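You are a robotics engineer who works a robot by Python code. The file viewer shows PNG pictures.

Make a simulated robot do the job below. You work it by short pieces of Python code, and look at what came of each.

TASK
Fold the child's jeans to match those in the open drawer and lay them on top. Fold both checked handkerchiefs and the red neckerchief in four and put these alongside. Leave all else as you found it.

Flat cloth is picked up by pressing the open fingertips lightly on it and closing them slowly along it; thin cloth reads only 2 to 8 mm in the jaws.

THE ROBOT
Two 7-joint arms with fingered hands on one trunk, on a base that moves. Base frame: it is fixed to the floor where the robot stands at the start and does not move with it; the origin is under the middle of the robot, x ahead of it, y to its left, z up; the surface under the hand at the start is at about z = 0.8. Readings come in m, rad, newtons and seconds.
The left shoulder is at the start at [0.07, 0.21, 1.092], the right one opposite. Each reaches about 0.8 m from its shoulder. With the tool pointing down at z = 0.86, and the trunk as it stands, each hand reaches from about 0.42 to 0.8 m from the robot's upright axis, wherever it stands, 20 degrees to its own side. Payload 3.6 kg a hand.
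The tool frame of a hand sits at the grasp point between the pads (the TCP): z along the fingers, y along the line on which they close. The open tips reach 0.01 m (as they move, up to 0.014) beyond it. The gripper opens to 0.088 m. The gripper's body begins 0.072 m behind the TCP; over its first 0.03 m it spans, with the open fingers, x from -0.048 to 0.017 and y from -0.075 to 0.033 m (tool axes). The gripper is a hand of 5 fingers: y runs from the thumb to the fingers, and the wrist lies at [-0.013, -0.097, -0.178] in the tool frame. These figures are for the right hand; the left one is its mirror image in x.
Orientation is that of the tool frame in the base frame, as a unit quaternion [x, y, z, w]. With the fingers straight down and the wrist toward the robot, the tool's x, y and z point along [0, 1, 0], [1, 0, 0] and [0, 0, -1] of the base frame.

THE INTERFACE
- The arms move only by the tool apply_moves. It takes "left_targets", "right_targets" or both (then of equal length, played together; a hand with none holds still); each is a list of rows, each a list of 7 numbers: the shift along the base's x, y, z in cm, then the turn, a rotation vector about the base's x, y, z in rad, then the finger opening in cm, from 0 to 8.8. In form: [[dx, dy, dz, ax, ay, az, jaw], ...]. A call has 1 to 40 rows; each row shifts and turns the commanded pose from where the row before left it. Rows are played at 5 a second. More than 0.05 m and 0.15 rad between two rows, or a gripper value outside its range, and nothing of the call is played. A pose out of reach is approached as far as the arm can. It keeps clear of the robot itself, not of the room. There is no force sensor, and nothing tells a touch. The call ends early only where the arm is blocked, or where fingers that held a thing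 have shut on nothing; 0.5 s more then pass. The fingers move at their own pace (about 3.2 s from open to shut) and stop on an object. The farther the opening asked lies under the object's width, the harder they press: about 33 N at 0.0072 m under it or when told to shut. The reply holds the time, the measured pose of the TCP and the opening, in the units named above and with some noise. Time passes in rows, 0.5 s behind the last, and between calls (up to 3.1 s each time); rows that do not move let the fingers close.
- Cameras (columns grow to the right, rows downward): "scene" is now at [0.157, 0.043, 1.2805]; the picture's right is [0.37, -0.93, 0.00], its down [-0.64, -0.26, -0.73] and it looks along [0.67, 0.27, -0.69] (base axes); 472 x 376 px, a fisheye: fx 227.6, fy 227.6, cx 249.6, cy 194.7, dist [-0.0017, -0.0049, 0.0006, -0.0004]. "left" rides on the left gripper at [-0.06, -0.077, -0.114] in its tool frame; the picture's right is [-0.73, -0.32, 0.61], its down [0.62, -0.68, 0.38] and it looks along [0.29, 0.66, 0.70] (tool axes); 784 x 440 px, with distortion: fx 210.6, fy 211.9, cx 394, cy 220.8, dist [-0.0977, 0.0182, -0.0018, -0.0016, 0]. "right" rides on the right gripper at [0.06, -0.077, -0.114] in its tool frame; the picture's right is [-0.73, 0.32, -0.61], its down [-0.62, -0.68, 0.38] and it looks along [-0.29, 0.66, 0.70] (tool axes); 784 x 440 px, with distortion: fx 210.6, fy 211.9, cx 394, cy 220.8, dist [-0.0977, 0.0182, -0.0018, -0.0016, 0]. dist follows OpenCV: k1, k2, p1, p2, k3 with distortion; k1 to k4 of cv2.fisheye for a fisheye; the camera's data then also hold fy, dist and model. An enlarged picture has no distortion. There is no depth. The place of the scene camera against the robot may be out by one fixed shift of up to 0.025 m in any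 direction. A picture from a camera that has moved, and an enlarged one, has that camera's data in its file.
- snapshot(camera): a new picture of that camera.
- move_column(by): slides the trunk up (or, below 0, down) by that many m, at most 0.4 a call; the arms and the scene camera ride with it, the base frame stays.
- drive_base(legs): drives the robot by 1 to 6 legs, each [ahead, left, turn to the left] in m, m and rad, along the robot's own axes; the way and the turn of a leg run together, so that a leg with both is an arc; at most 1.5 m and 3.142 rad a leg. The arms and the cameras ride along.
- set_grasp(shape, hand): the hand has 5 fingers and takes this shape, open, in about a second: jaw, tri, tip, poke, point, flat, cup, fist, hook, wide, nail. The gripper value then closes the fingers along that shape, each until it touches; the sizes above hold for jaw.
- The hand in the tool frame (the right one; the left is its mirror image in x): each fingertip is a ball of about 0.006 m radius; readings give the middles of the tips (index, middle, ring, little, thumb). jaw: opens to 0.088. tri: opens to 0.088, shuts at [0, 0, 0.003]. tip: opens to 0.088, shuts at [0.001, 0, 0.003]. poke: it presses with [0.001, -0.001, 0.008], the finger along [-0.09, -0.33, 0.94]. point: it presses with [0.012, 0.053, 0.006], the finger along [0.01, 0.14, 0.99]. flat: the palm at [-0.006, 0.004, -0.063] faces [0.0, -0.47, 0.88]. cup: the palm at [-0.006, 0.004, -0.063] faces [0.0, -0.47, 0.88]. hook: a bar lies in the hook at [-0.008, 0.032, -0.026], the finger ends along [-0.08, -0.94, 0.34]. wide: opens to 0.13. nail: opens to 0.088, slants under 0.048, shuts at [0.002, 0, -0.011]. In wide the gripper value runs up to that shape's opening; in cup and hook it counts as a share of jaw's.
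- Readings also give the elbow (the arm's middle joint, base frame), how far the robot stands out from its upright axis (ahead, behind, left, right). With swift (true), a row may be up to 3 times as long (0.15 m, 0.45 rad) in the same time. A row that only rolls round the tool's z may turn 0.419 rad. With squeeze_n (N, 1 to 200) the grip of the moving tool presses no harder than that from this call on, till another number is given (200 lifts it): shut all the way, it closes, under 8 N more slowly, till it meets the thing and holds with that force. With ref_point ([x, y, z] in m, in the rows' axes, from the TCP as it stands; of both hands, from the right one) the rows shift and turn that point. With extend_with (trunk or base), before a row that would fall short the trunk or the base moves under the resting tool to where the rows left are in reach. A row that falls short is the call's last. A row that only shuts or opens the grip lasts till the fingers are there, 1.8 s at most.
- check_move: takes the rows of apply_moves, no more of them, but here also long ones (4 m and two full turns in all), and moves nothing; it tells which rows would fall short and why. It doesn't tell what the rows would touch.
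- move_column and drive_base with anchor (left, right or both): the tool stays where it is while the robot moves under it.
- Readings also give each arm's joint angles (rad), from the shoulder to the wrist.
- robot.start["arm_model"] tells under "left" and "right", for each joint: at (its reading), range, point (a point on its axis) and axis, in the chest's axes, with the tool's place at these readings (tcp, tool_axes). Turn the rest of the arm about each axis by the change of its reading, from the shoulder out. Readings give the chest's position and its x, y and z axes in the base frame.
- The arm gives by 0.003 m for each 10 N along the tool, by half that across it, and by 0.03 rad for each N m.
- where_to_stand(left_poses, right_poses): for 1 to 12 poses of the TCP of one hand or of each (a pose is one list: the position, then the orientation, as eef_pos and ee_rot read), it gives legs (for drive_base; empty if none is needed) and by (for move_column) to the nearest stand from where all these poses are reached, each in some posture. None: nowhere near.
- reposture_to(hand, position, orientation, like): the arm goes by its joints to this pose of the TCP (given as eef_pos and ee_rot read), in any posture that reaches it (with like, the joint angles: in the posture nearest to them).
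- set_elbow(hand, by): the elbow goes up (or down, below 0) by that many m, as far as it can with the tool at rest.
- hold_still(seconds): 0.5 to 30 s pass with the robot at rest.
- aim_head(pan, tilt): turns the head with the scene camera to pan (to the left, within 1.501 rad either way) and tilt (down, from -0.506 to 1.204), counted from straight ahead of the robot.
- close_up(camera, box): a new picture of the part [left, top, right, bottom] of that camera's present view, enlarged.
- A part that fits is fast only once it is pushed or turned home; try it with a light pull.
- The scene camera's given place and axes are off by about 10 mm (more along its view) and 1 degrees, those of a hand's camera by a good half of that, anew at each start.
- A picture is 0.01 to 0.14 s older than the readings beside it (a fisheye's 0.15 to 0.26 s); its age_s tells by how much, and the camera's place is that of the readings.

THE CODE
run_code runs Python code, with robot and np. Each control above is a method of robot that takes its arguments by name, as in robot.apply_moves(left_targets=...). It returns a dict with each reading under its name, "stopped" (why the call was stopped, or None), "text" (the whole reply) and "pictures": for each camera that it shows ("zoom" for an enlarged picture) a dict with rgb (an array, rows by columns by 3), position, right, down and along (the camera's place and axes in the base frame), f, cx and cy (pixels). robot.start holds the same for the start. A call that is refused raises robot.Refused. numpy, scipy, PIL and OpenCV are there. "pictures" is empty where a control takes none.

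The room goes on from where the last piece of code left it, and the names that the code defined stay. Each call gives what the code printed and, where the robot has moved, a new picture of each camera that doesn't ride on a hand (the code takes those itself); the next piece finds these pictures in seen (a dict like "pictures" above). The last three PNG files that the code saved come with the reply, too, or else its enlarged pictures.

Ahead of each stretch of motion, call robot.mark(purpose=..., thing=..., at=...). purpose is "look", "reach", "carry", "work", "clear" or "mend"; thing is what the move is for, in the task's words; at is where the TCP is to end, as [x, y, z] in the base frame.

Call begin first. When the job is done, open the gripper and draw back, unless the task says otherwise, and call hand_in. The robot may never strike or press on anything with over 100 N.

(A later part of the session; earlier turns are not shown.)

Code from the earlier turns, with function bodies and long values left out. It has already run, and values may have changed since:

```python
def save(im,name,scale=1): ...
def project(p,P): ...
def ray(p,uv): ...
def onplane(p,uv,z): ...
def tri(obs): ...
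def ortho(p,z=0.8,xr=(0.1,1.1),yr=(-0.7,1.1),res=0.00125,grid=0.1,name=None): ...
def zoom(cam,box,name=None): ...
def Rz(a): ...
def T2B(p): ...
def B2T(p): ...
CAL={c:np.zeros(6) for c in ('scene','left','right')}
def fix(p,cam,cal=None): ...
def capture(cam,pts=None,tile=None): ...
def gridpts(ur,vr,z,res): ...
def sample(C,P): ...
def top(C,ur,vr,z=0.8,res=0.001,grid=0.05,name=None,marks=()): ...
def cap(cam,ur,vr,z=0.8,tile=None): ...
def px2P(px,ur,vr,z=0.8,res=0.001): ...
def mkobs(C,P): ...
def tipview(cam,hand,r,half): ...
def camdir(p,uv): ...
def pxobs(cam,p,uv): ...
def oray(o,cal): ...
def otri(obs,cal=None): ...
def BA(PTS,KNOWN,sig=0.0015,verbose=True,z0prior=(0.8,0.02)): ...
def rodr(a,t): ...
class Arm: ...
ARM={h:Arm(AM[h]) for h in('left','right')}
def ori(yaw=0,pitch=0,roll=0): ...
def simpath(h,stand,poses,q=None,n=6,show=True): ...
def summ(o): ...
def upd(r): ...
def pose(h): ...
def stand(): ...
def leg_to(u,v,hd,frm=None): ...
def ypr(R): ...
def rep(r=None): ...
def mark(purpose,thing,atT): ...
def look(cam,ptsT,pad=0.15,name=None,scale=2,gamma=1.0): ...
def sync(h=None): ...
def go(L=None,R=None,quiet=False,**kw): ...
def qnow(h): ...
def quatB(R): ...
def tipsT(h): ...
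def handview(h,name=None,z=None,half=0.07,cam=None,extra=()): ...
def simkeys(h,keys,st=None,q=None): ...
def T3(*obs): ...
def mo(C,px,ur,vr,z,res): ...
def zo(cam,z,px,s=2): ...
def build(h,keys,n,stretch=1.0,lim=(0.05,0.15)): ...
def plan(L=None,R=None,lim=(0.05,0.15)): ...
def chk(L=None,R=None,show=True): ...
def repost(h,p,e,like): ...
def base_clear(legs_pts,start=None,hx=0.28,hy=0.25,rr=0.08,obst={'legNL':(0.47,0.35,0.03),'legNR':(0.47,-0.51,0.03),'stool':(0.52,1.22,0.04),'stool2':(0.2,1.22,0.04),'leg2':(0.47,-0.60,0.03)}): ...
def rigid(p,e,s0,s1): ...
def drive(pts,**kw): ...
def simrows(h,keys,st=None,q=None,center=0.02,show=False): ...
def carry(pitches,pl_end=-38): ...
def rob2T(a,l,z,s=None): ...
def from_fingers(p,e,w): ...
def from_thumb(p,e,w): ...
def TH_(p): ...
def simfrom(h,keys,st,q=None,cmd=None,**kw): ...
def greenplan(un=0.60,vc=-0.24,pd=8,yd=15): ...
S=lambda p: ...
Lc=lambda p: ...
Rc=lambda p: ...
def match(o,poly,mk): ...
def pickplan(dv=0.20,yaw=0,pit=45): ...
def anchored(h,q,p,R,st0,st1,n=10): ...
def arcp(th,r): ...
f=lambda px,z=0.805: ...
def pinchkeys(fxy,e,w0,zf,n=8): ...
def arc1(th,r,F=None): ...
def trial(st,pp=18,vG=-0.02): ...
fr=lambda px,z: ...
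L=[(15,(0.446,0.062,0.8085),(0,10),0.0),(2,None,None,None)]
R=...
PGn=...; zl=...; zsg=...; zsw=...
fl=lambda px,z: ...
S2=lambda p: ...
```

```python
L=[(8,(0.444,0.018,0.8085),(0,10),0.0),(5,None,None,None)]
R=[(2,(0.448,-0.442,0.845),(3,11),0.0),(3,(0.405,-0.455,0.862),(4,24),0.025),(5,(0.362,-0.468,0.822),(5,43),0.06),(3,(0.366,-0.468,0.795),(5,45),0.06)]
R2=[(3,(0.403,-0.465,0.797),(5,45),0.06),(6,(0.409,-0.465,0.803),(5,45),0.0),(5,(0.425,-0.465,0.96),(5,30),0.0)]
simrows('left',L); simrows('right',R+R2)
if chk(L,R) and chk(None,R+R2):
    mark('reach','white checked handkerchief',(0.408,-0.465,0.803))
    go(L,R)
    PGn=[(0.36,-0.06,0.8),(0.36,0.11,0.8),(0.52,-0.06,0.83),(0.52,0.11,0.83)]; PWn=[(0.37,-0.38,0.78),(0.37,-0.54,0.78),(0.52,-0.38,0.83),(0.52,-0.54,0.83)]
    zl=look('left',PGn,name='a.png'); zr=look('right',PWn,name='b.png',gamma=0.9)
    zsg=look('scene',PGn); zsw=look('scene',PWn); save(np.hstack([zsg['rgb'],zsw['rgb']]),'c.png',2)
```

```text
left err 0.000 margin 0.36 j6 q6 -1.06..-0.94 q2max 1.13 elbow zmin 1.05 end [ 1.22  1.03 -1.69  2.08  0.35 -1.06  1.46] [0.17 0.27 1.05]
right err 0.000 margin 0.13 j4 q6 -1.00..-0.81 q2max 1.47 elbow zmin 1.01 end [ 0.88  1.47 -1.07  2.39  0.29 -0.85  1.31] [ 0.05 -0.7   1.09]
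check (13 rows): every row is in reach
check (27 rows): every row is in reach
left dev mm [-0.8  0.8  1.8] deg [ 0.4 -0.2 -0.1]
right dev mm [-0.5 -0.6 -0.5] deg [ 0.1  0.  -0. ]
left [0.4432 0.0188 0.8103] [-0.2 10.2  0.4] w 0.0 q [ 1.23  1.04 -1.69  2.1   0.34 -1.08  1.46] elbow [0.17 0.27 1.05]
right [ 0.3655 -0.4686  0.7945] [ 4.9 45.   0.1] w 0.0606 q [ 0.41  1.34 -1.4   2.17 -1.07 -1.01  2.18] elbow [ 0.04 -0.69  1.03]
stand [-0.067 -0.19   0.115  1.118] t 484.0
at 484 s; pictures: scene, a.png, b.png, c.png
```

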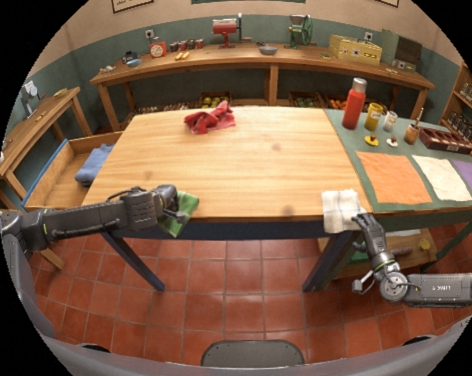

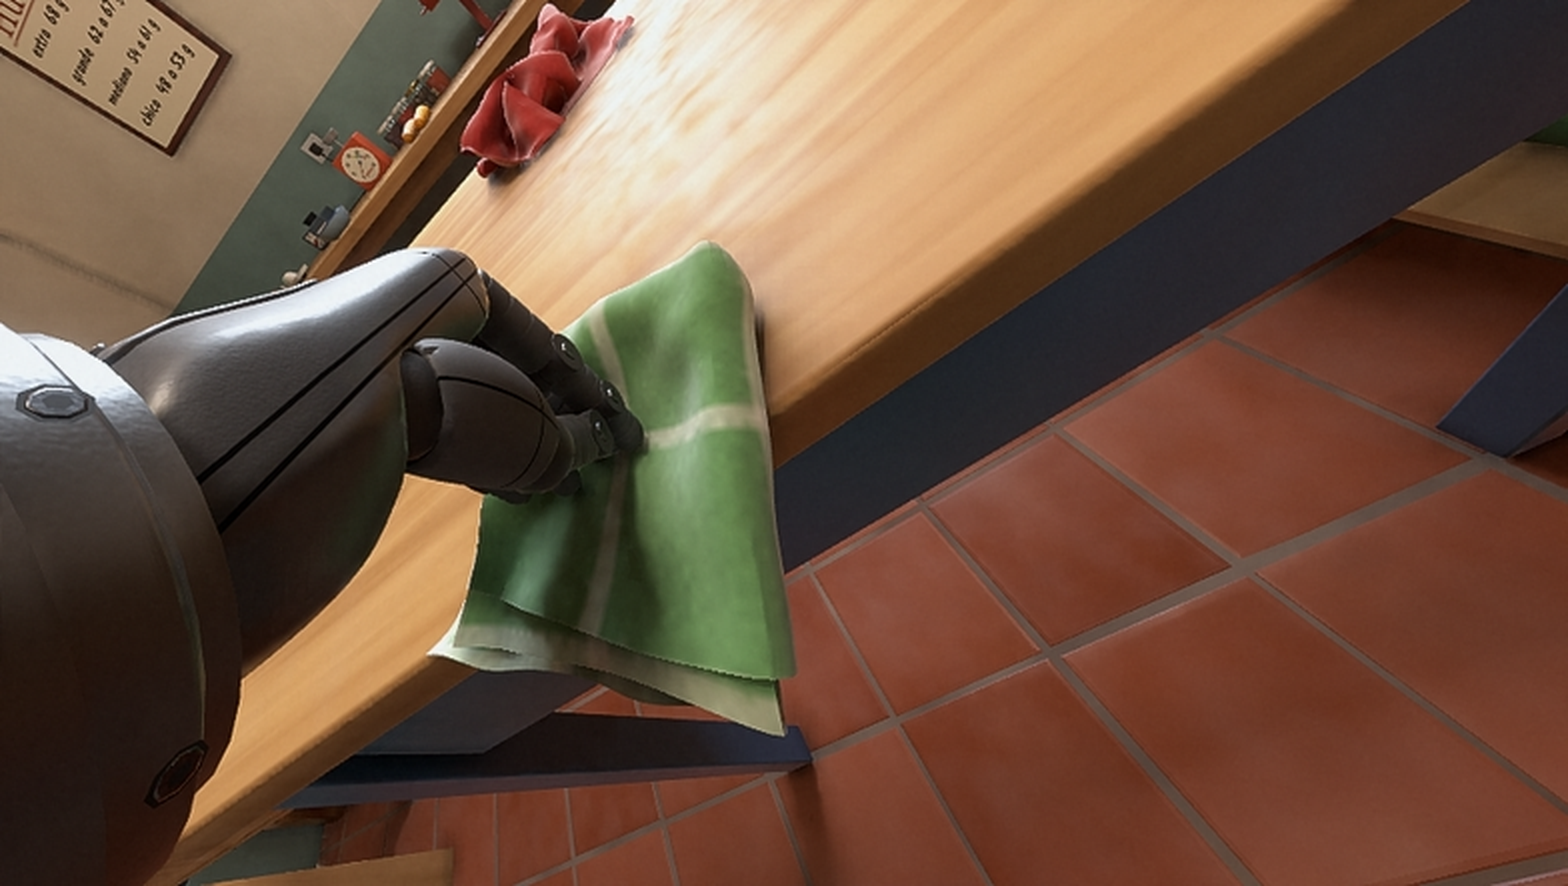

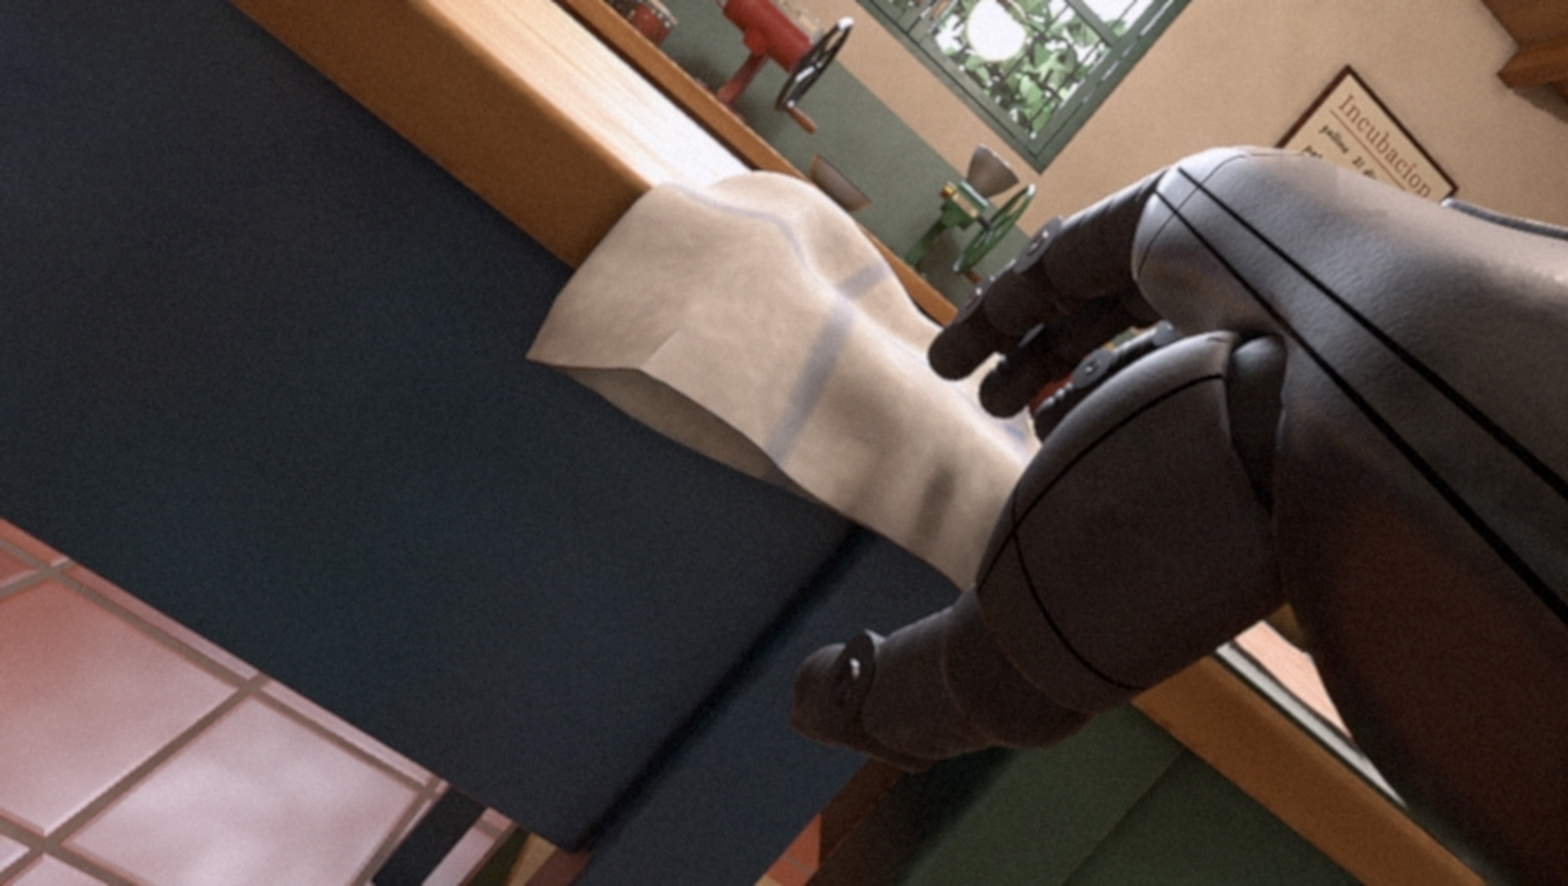

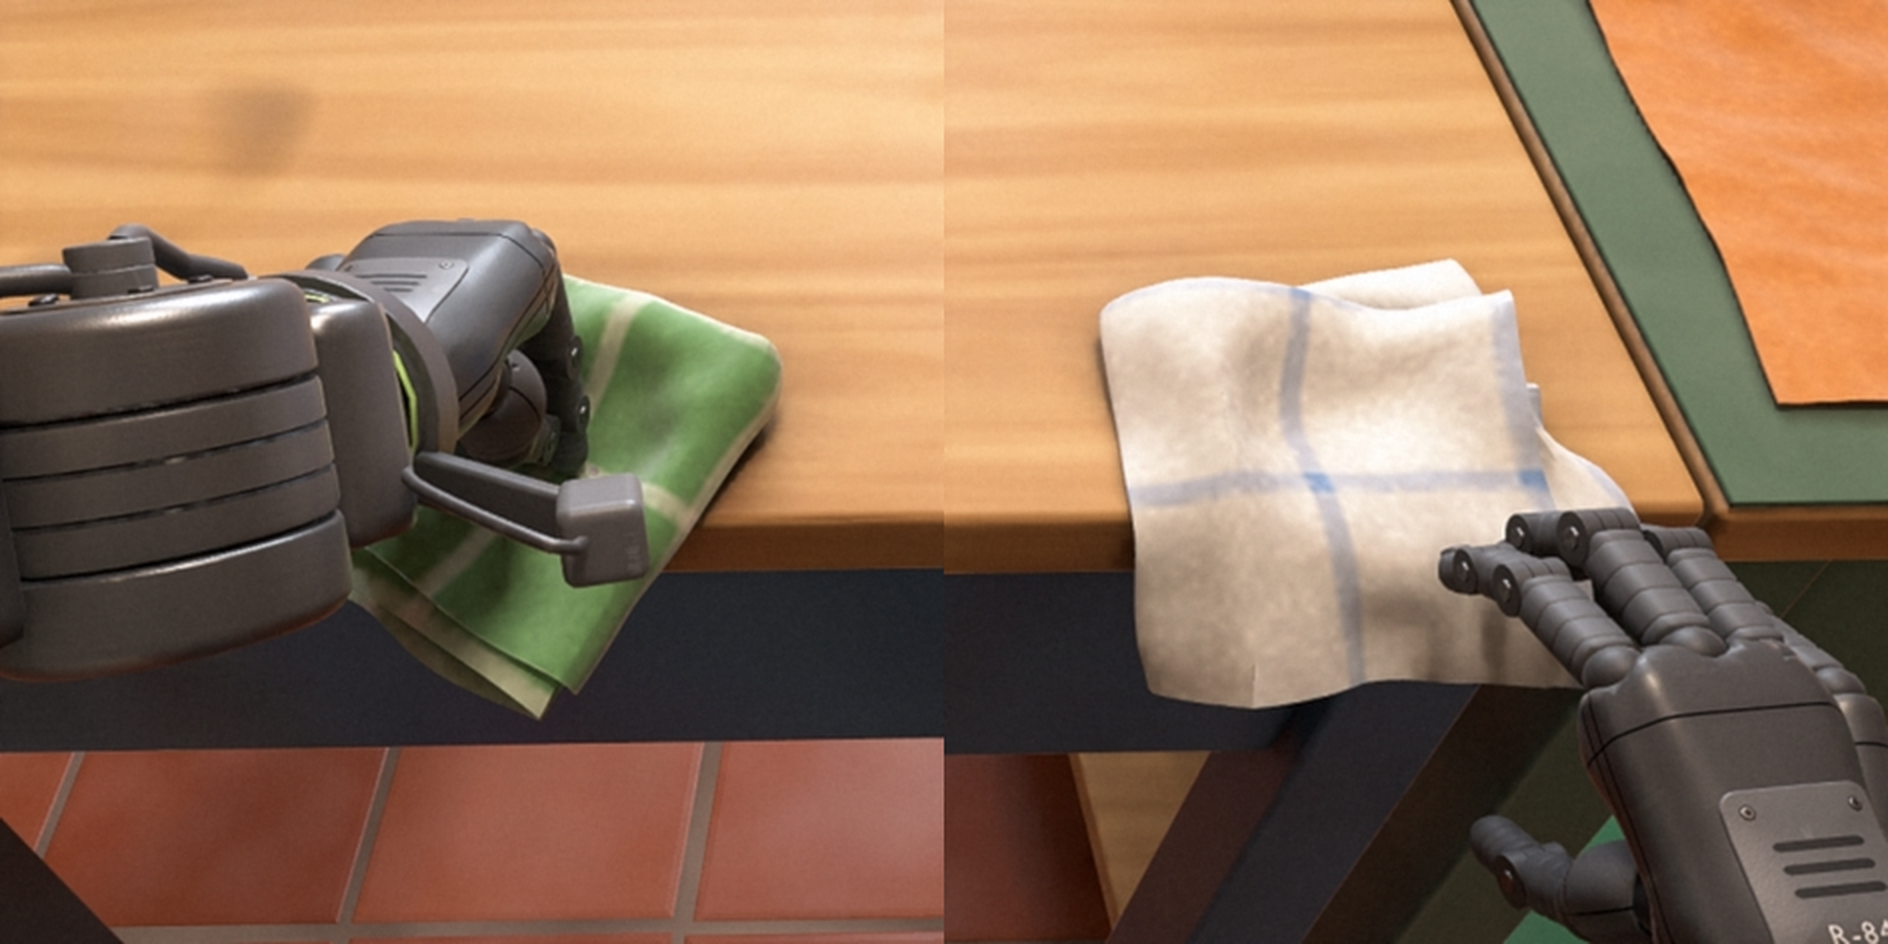

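```python
eG=(-26,45); dG=np.array([np.cos(np.radians(-26)),np.sin(np.radians(-26)),0]); PGg=np.array([0.4085,0.026,0.805])
L=[(2,(0.443,0.019,0.848),(-2,11),0.0),(3,(0.405,0.03,0.868),(-12,24),0.025),(5,PGg-0.052*dG+[0,0,0.022],(-25,43),0.06),(3,PGg-0.048*dG+[0,0,-0.006],eG,0.06)]
L2=[(3,PGg-0.006*dG+[0,0,-0.005],eG,0.06),(8,PGg,eG,0.0),(2,None,None,None),(7,(0.44,0.02,0.96),(-15,22),0.0)]
R=[(3,(0.404,-0.464,0.797),(5,45),0.06),(8,(0.4105,-0.464,0.8035),(5,45),0.0),(2,None,None,None)]
simrows('left',L+L2); simrows('right',R)
if chk(L,R) and chk(L+L2,None):
    mark('reach','both checked handkerchiefs',PGg)
    go(L,R,squeeze_n=12)
    PGn=[(0.36,-0.06,0.78),(0.36,0.11,0.78),(0.52,-0.06,0.83),(0.52,0.11,0.83)]
    zl=look('left',PGn,name='a.png'); zr=look('right',PWn,name='b.png',gamma=0.9)
    zsg=look('scene',PGn); zsw=look('scene',PWn); save(np.hstack([zsg['rgb'],zsw['rgb']]),'c.png',2); print(tipsT('left'))
```

```text
left err 0.000 margin 0.16 j4 q6 -1.07..-0.56 q2max 1.46 elbow zmin 1.03 end [ 1.49  1.28 -1.6   2.3   0.6  -0.86  1.13] [0.12 0.31 1.11]
right err 0.000 margin 0.37 j4 q6 -0.98..-0.91 q2max 1.32 elbow zmin 1.02 end [ 0.47  1.27 -1.31  2.1  -0.95 -0.91  2.1 ] [ 0.06 -0.69  1.02]
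check (13 rows): every row is in reach
check (33 rows): every row is in reach
left dev mm [-0.4  0.1 -0.5] deg [-0.1  0.   0. ]
right dev mm [-0.3 -0.6  2.1] deg [-0.1 -0.3 -0.2]
left [0.365  0.0472 0.7985] [-25.9  45.   -0.1] w 0.0629 q [ 0.81  1.36 -1.76  2.1  -1.39 -0.74  2.46] elbow [0.06 0.32 1.05]
right [ 0.4102 -0.4646  0.8056] [ 4.9 45.3 -0.1] w 0.0 q [ 0.49  1.28 -1.33  2.1  -0.96 -0.92  2.11] elbow [ 0.06 -0.68  1.02]
stand [-0.067 -0.19   0.115  1.119] t 488.0
[[0.38909106 0.03046245 0.82042233]
 [0.39438163 0.04423853 0.82224424]
 [0.39734996 0.05647527 0.82364476]
 [0.39721996 0.07123091 0.83275213]
 [0.34370895 0.05760629 0.77028886]]
at 488 s; pictures: scene, a.png, b.png, c.png
```

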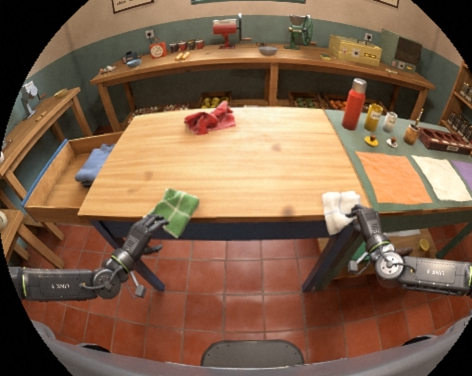

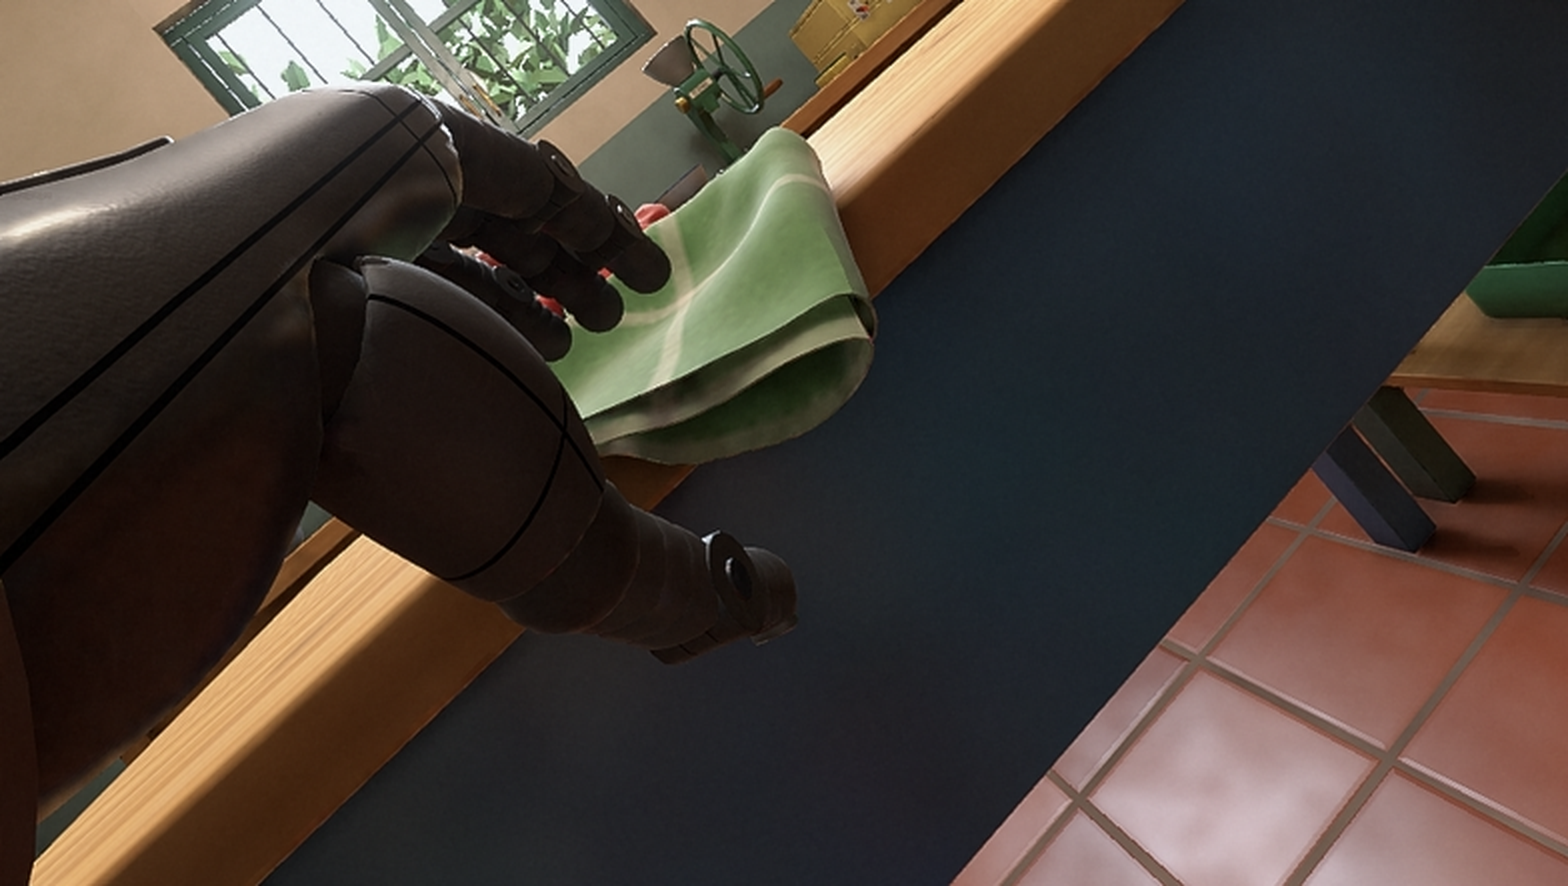

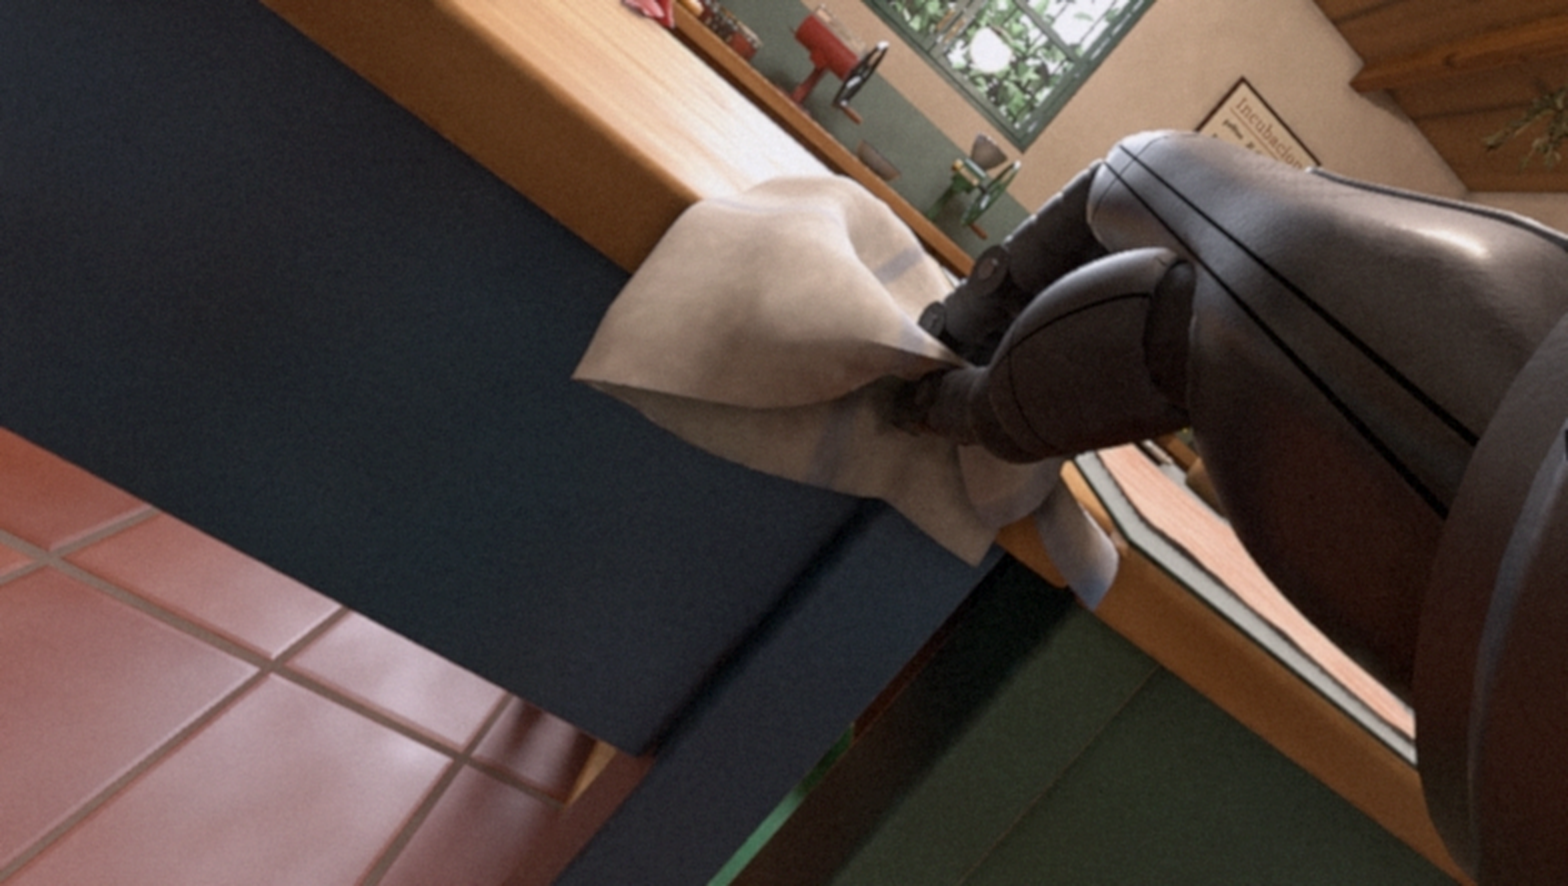

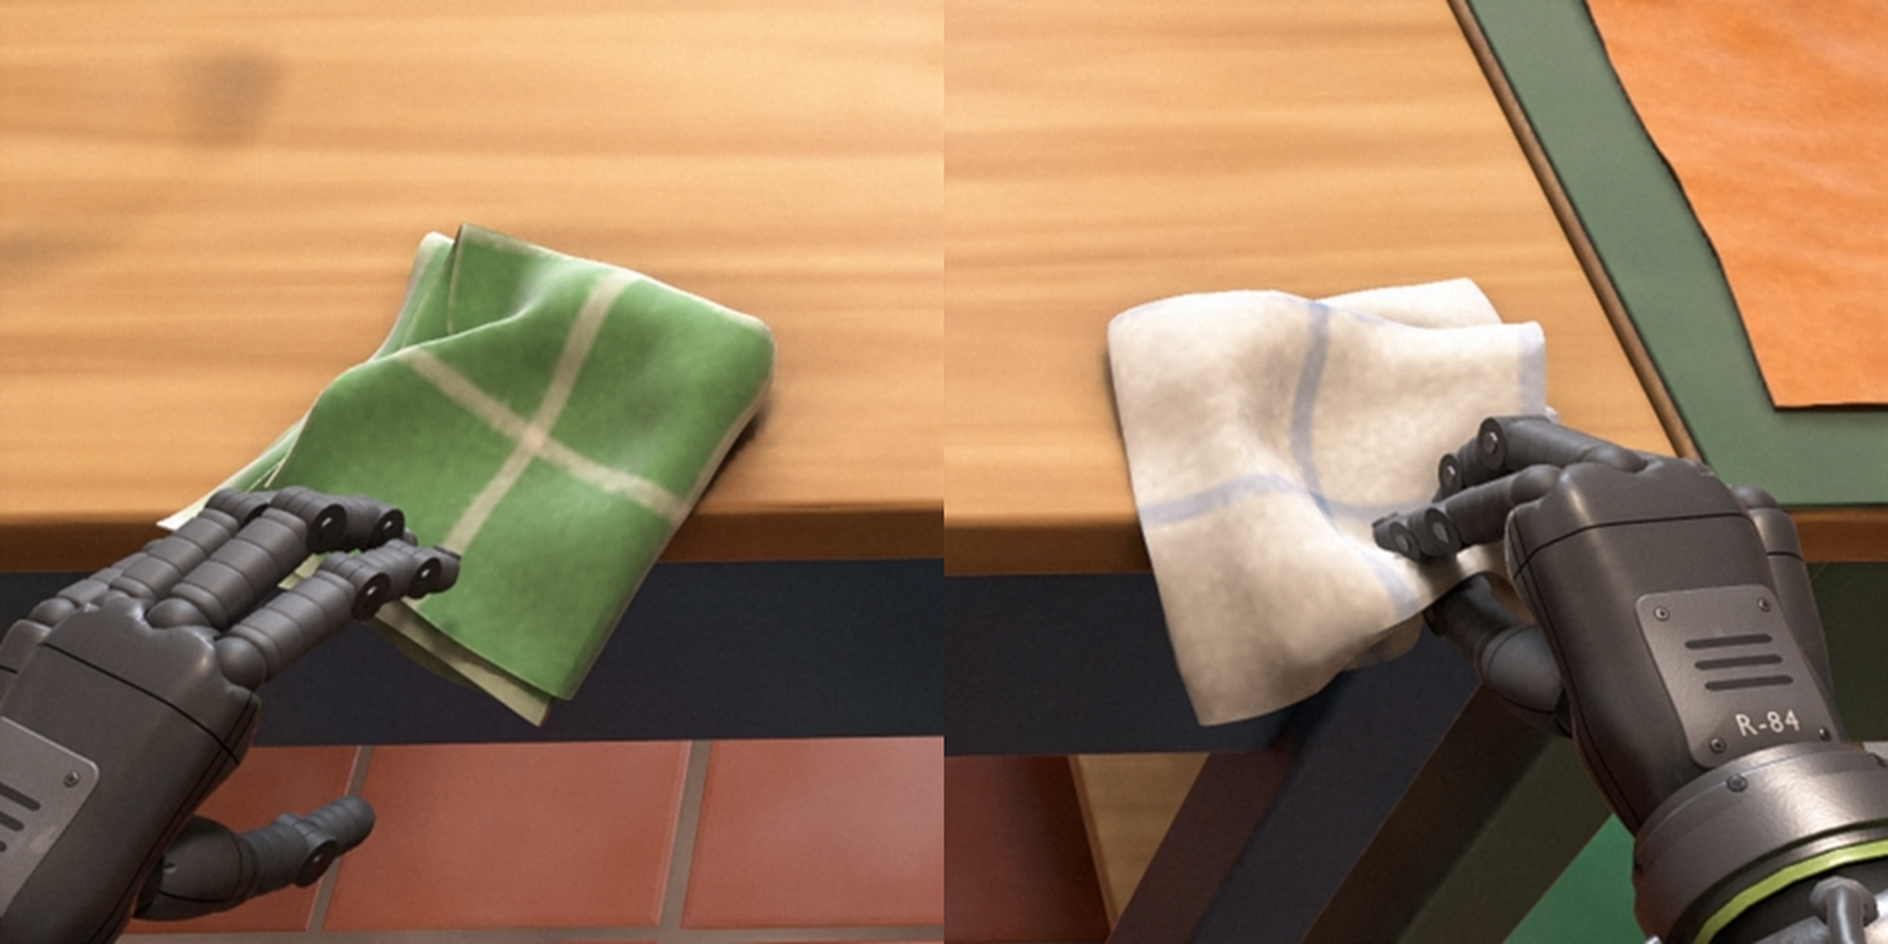

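```python
rep()
print(tipsT('right')); print(tipsT('left'))
handview('right','a.png'); handview('left','b.png')
```

```text
left [0.365  0.0472 0.7985] [-25.9  45.   -0.1] w 0.0629 q [ 0.81  1.36 -1.76  2.1  -1.39 -0.74  2.46] elbow [0.06 0.32 1.05]
right [ 0.4102 -0.4646  0.8056] [ 4.9 45.3 -0.1] w 0.0 q [ 0.49  1.28 -1.33  2.1  -0.96 -0.92  2.11] elbow [ 0.06 -0.68  1.02]
stand [-0.067 -0.19   0.115  1.119] t 488.0
[[ 0.41281757 -0.45623518  0.80496724]
 [ 0.41935288 -0.47233763  0.8069296 ]
 [ 0.41355369 -0.48758348  0.80592783]
 [ 0.40627632 -0.50093448  0.81283583]
 [ 0.40704917 -0.46386333  0.79653177]]
[[0.38909106 0.03046245 0.82042233]
 [0.39438163 0.04423853 0.82224424]
 [0.39734996 0.05647527 0.82364476]
 [0.39721996 0.07123091 0.83275213]
 [0.34370895 0.05760629 0.77028886]]
at 488 s; pictures: a.png, b.png
```

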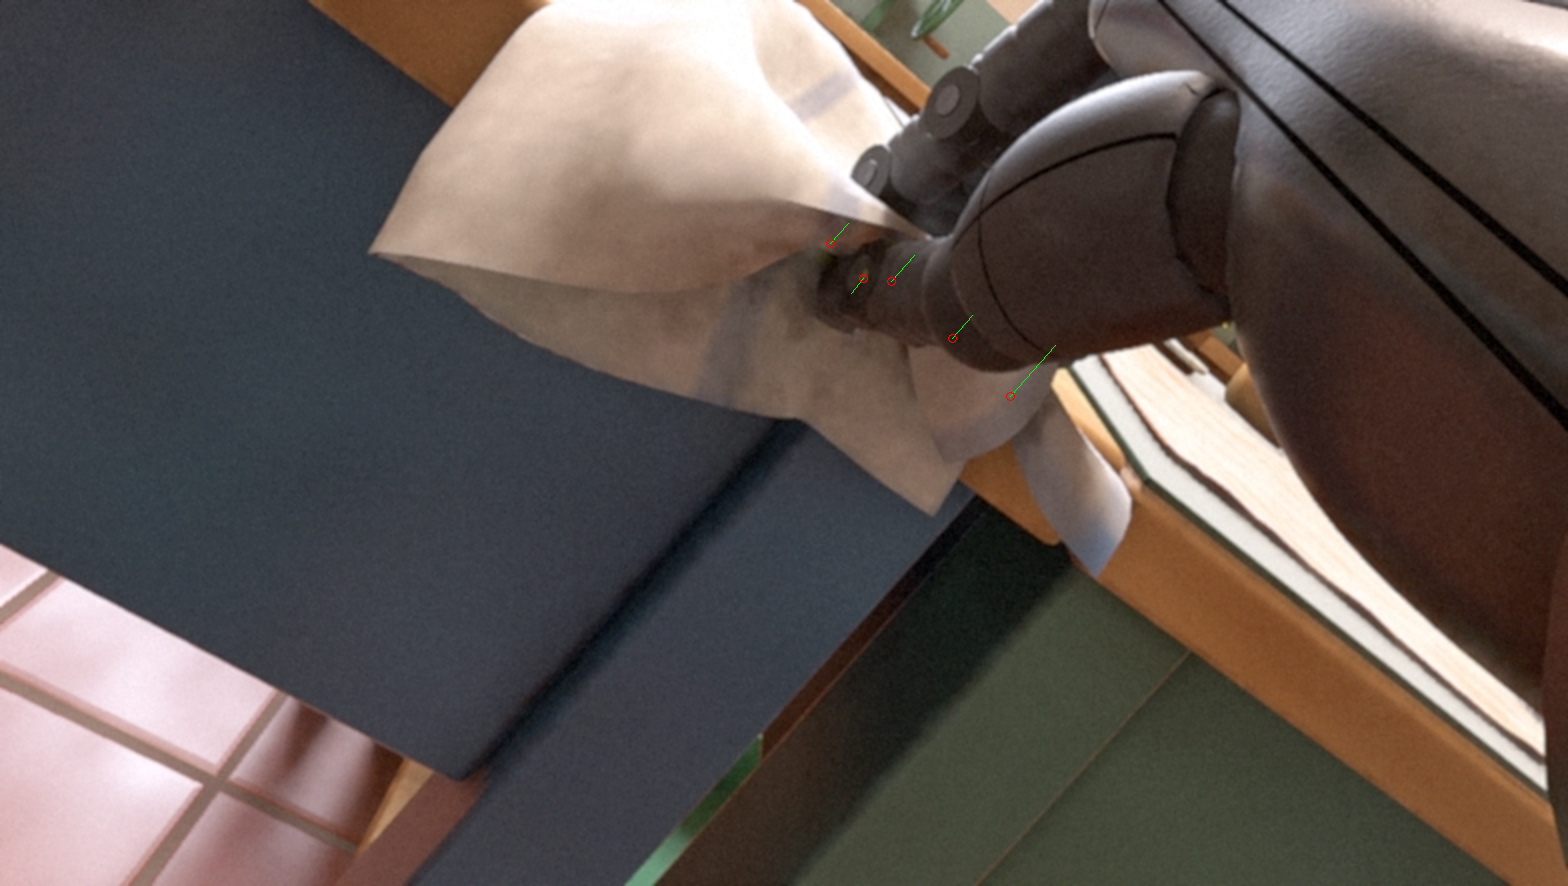

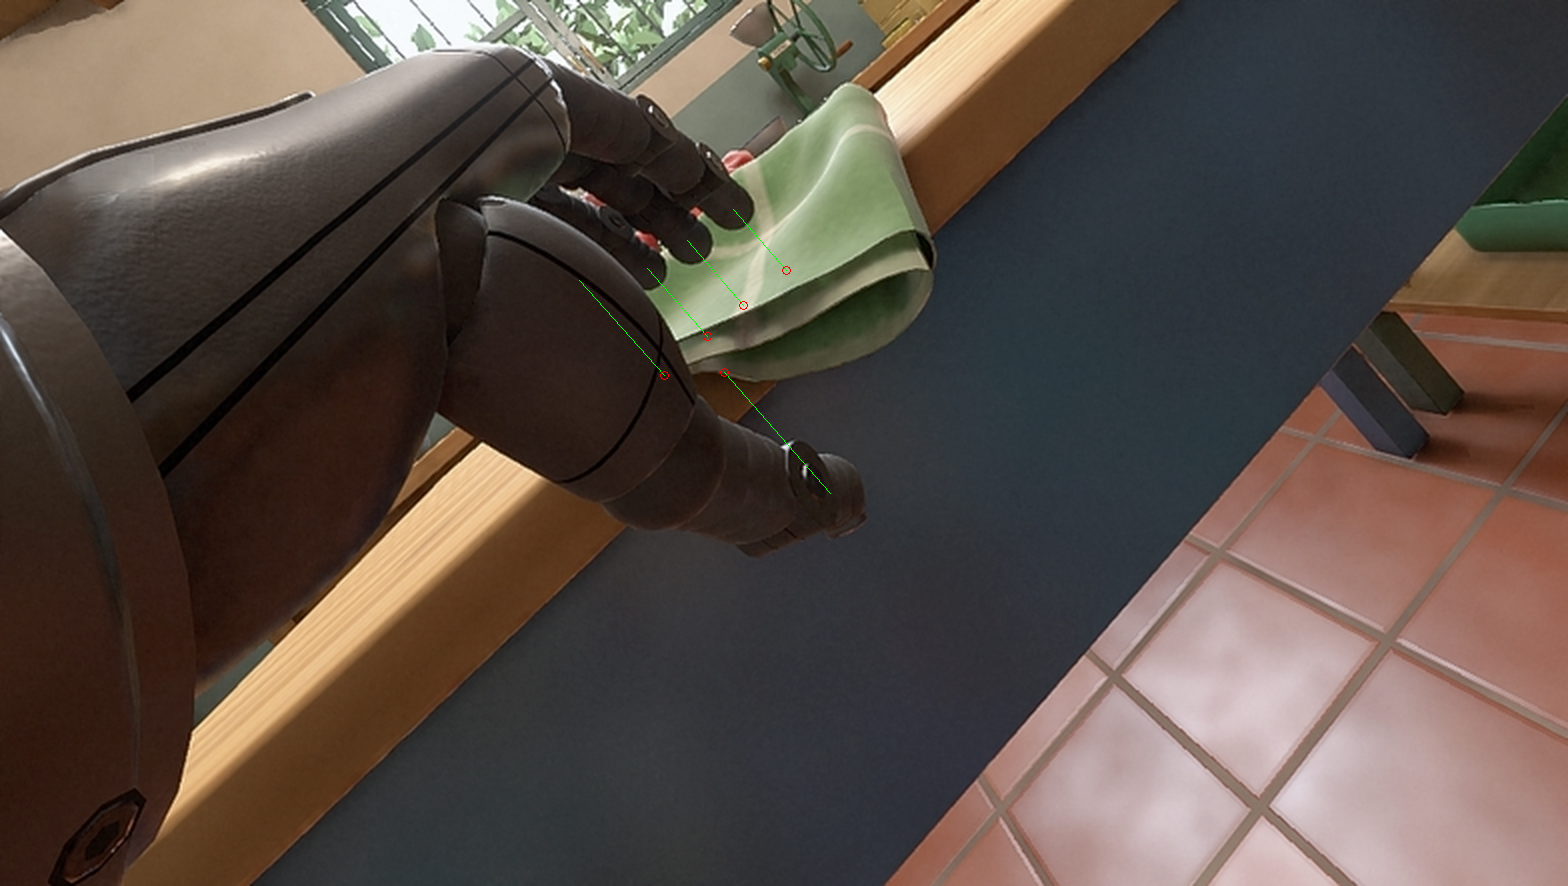

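```python
zs=look('scene',[(0.35,-0.37,0.76),(0.52,-0.37,0.82),(0.35,-0.56,0.76),(0.52,-0.56,0.82)],pad=0.1,name='a.png',gamma=0.9)
zr=look('right',[(0.37,-0.38,0.76),(0.43,-0.38,0.82),(0.39,-0.55,0.76),(0.43,-0.55,0.82)],pad=0.05,name='b.png',gamma=0.7)
print(zs['rgb'].shape,zr['rgb'].shape)
print(B2T(fix(zr,'right')['position']),B2T(fix(zs,'scene')['position']))
```

```text
(472, 472, 3) (443, 784, 3)
[ 0.27563658 -0.42293207  0.83291581] [ 0.07311915 -0.18308033  1.29119054]
at 488 s; pictures: a.png, b.png
```

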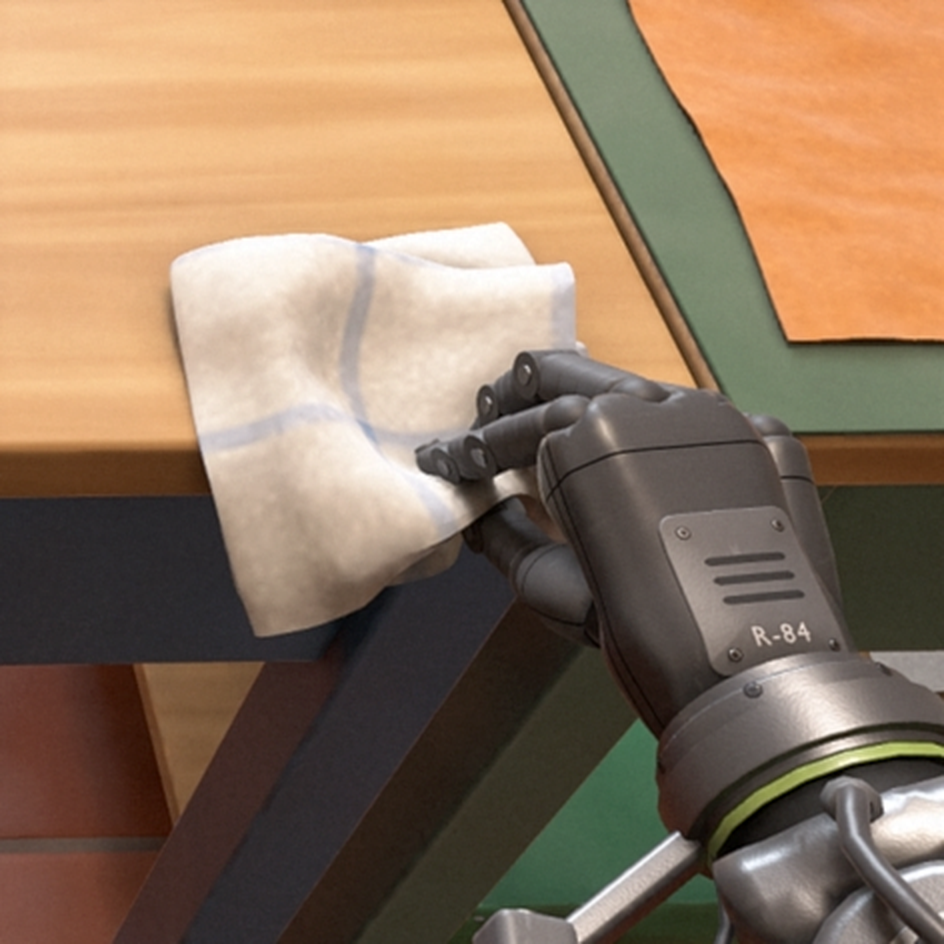

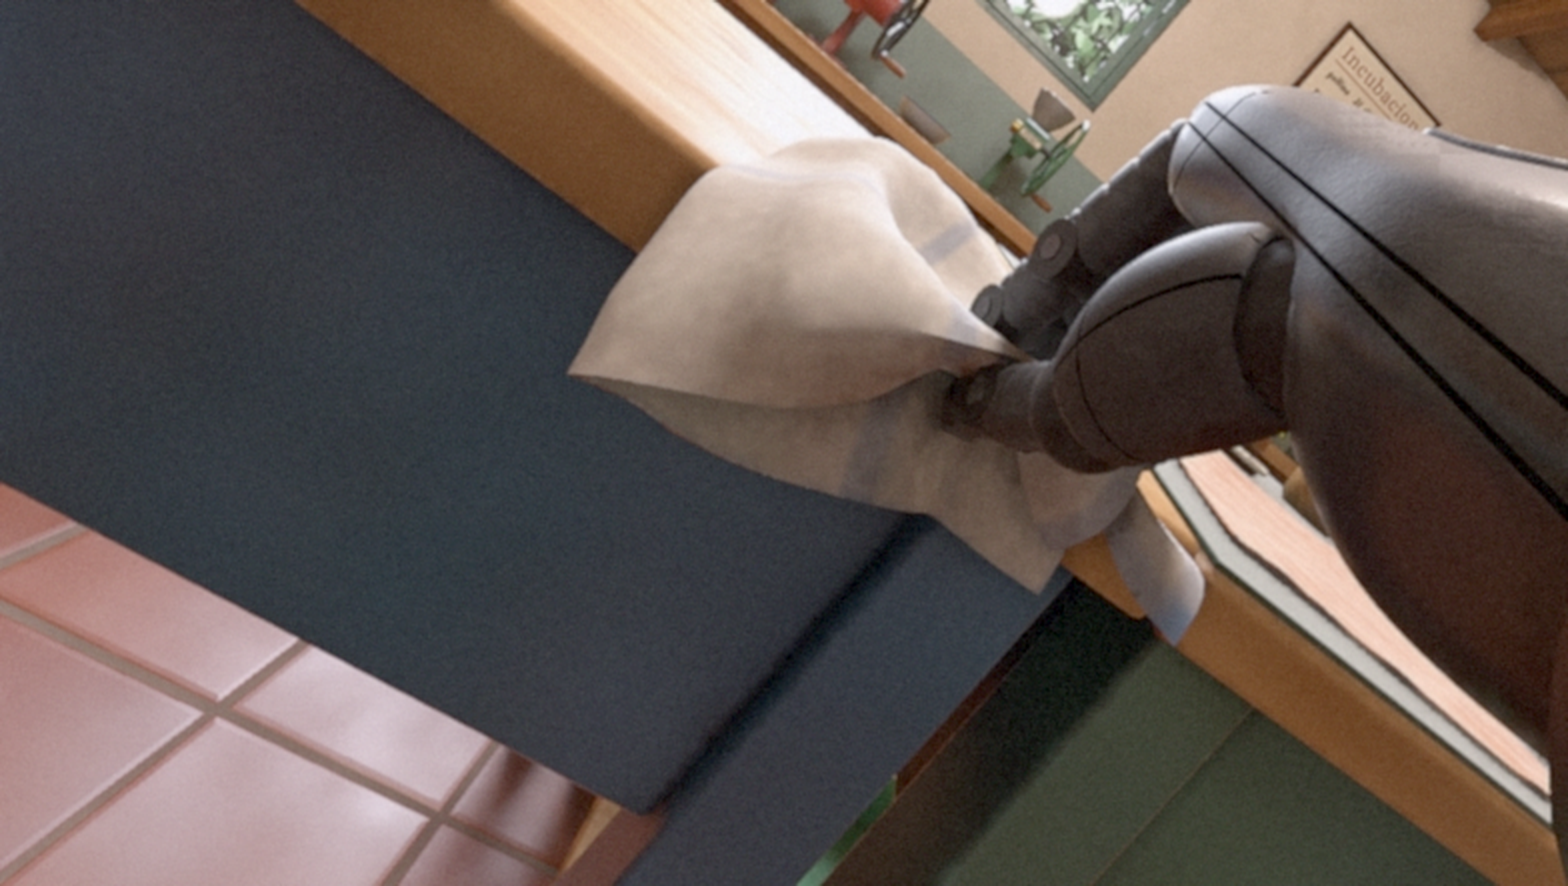

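```python
print('spine end',T3(S((258,635)),Rc((570,374))))
print('bottom stripe',T3(S((400,581)),Rc((865,500))))
print('bottom edge',match(Rc((930,514)),[(400,582),(440,572),(460,555),(465,540)],S))
print('top edge',match(Rc((780,408)),[(258,635),(330,625),(370,600),(420,555),(460,535)],S))
# bottom corner: on rays
for px in [(1040,593),(930,514),(865,500),(1178,642),(1060,548)]:
    o,d=oray(Rc(px),CAL); o=B2T(o); d=B2T(oray(Rc(px),CAL)[0]+d)-o
    print(px,[ (o+d*((u-o[0])/d[0])).round(3) for u in (0.39,0.40,0.41,0.42)])
```

```text
spine end (array([ 0.377, -0.403,  0.771]), array([0.1, 0.1]))
bottom stripe (array([ 0.395, -0.453,  0.771]), array([3.2, 3.2]))
bottom edge (array([ 0.408, -0.473,  0.772]), array([0., 0.]))
top edge (array([ 0.379, -0.431,  0.785]), array([0.1, 0.1]))
(1040, 593) [array([ 0.39 , -0.495,  0.78 ]), array([ 0.4  , -0.502,  0.776]), array([ 0.41 , -0.508,  0.771]), array([ 0.42 , -0.514,  0.766])]
(930, 514) [array([ 0.39 , -0.466,  0.78 ]), array([ 0.4  , -0.47 ,  0.776]), array([ 0.41 , -0.474,  0.771]), array([ 0.42 , -0.478,  0.766])]
(865, 500) [array([ 0.39 , -0.455,  0.775]), array([ 0.4  , -0.458,  0.77 ]), array([ 0.41 , -0.46 ,  0.765]), array([ 0.42 , -0.463,  0.76 ])]
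(1178, 642) [array([ 0.39 , -0.527,  0.789]), array([ 0.4  , -0.536,  0.785]), array([ 0.41 , -0.545,  0.781]), array([ 0.42 , -0.554,  0.778])]
(1060, 548) [array([ 0.39 , -0.492,  0.79 ]), array([ 0.4  , -0.498,  0.786]), array([ 0.41 , -0.504,  0.783]), array([ 0.42 , -0.51 ,  0.779])]
at 488 s; pictures: none, as the robot has not moved
```

```python
print(ARM['right'].rng.round(2))
eW=(5,56); 
def tk(n,th,e,w): return (n,from_thumb(th,e,w),e,w)
R1=[tk(4,(0.385,-0.462,0.791),(5,46),0.03),tk(5,(0.355,-0.457,0.772),(5,51),0.066),tk(4,(0.362,-0.452,0.750),eW,0.086)]
R2=[tk(4,(0.412,-0.450,0.750),eW,0.086),tk(6,(0.413,-0.450,0.785),(5,52),0.04),tk(5,(0.412,-0.450,0.799),(5,48),0.0)]
simrows('right',R1+R2); chk(None,R1+R2)
for k in R1+R2:
    print(k[1].round(3),'fingers',(k[1]+ori(*k[2])@np.array([-0.009,k[3]/2+0.006,0.003])).round(3))
print(PGg,dG,eG)
eL=(-26,56)
thG=np.array([0.407,0.027,0.0])
L1=[tk(6,(0.350,0.055,0.750),eL,0.086)]
L2=[tk(4,(0.408,0.027,0.750),eL,0.086),tk(6,(0.409,0.027,0.785),(-26,52),0.04),tk(5,(0.408,0.027,0.799),(-26,48),0.0)]
simrows('left',L1+L2); chk(L1+L2,None)
```

```text
[[-1.15  2.97]
 [-0.4   2.57]
 [-2.57  2.57]
 [ 0.03  2.51]
 [-2.86  2.86]
 [-1.41  1.41]
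 [-3.    3.  ]]
right err 0.000 margin 0.31 j6 q6 -1.10..-0.92 q2max 1.29 elbow zmin 0.97 end [ 0.38  1.21 -1.21  2.08 -1.01 -0.93  2.08] [ 0.06 -0.68  1.  ]
check (28 rows): every row is in reach
[ 0.398 -0.461  0.807] fingers [ 0.416 -0.468  0.821]
[ 0.378 -0.455  0.804] fingers [ 0.405 -0.462  0.832]
[ 0.388 -0.45   0.792] fingers [ 0.418 -0.456  0.831]
[ 0.438 -0.448  0.792] fingers [ 0.468 -0.454  0.831]
[ 0.427 -0.449  0.807] fingers [ 0.446 -0.456  0.825]
[ 0.415 -0.45   0.805] fingers [ 0.422 -0.458  0.807]
[0.4085 0.026  0.805 ] [ 0.89879405 -0.43837115  0.        ] (-26, 45)
left err 0.000 margin 0.37 j7 q6 -0.95..-0.69 q2max 1.35 elbow zmin 1.00 end [ 0.77  1.24 -1.62  1.99 -1.35 -0.69  2.45] [0.09 0.3  1.03]
check (21 rows): every row is in reach
at 488 s; pictures: scene
```

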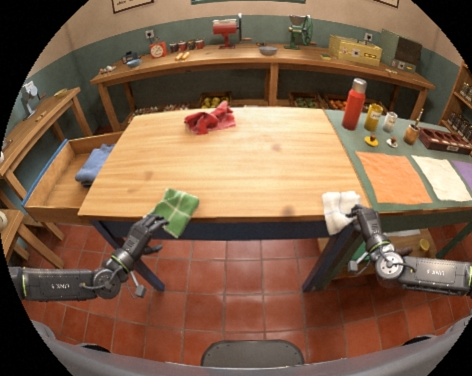

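```python
mark('mend','white checked handkerchief',R1[-1][1])
L1=[tk(13,(0.352,0.054,0.750),eL,0.086)]
go(L1,R1)
zs=look('scene',[(0.35,-0.37,0.76),(0.52,-0.37,0.82),(0.35,-0.56,0.76),(0.52,-0.56,0.82)],pad=0.1,name='a.png',gamma=0.9)
zr=look('right',[(0.37,-0.38,0.76),(0.43,-0.38,0.82),(0.39,-0.55,0.76),(0.43,-0.55,0.82)],pad=0.05,name='b.png',gamma=0.7)
zl=look('left',[(0.36,-0.01,0.76),(0.45,-0.04,0.82),(0.40,0.13,0.76),(0.43,0.13,0.82)],pad=0.05,name='c.png',gamma=0.7)
print(tipsT('right').round(3)); print(tipsT('left').round(3))
```

```text
left dev mm [ 0.2  0.3 -0.6] deg [ 0.3 -0.  -0. ]
right dev mm [-0.3 -1.3 -0.6] deg [-0.   0.2 -0.2]
left [0.3754 0.043  0.7911] [-26.4  55.9   0.5] w 0.084 q [ 0.74  1.25 -1.77  1.95 -1.61 -0.96  2.62] elbow [0.08 0.3  1.02]
right [ 0.3873 -0.4511  0.7911] [ 4.8 55.8 -0. ] w 0.0803 q [ 0.37  1.19 -1.36  2.02 -1.29 -1.11  2.26] elbow [ 0.06 -0.67  0.99]
stand [-0.067 -0.19   0.115  1.119] t 491.3
[[ 0.416 -0.444  0.83 ]
 [ 0.418 -0.459  0.829]
 [ 0.416 -0.471  0.831]
 [ 0.404 -0.485  0.84 ]
 [ 0.361 -0.454  0.749]]
[[0.4   0.025 0.83 ]
 [0.406 0.037 0.83 ]
 [0.41  0.051 0.832]
 [0.404 0.069 0.84 ]
 [0.353 0.054 0.749]]
at 491 s; pictures: scene, a.png, b.png, c.png
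```

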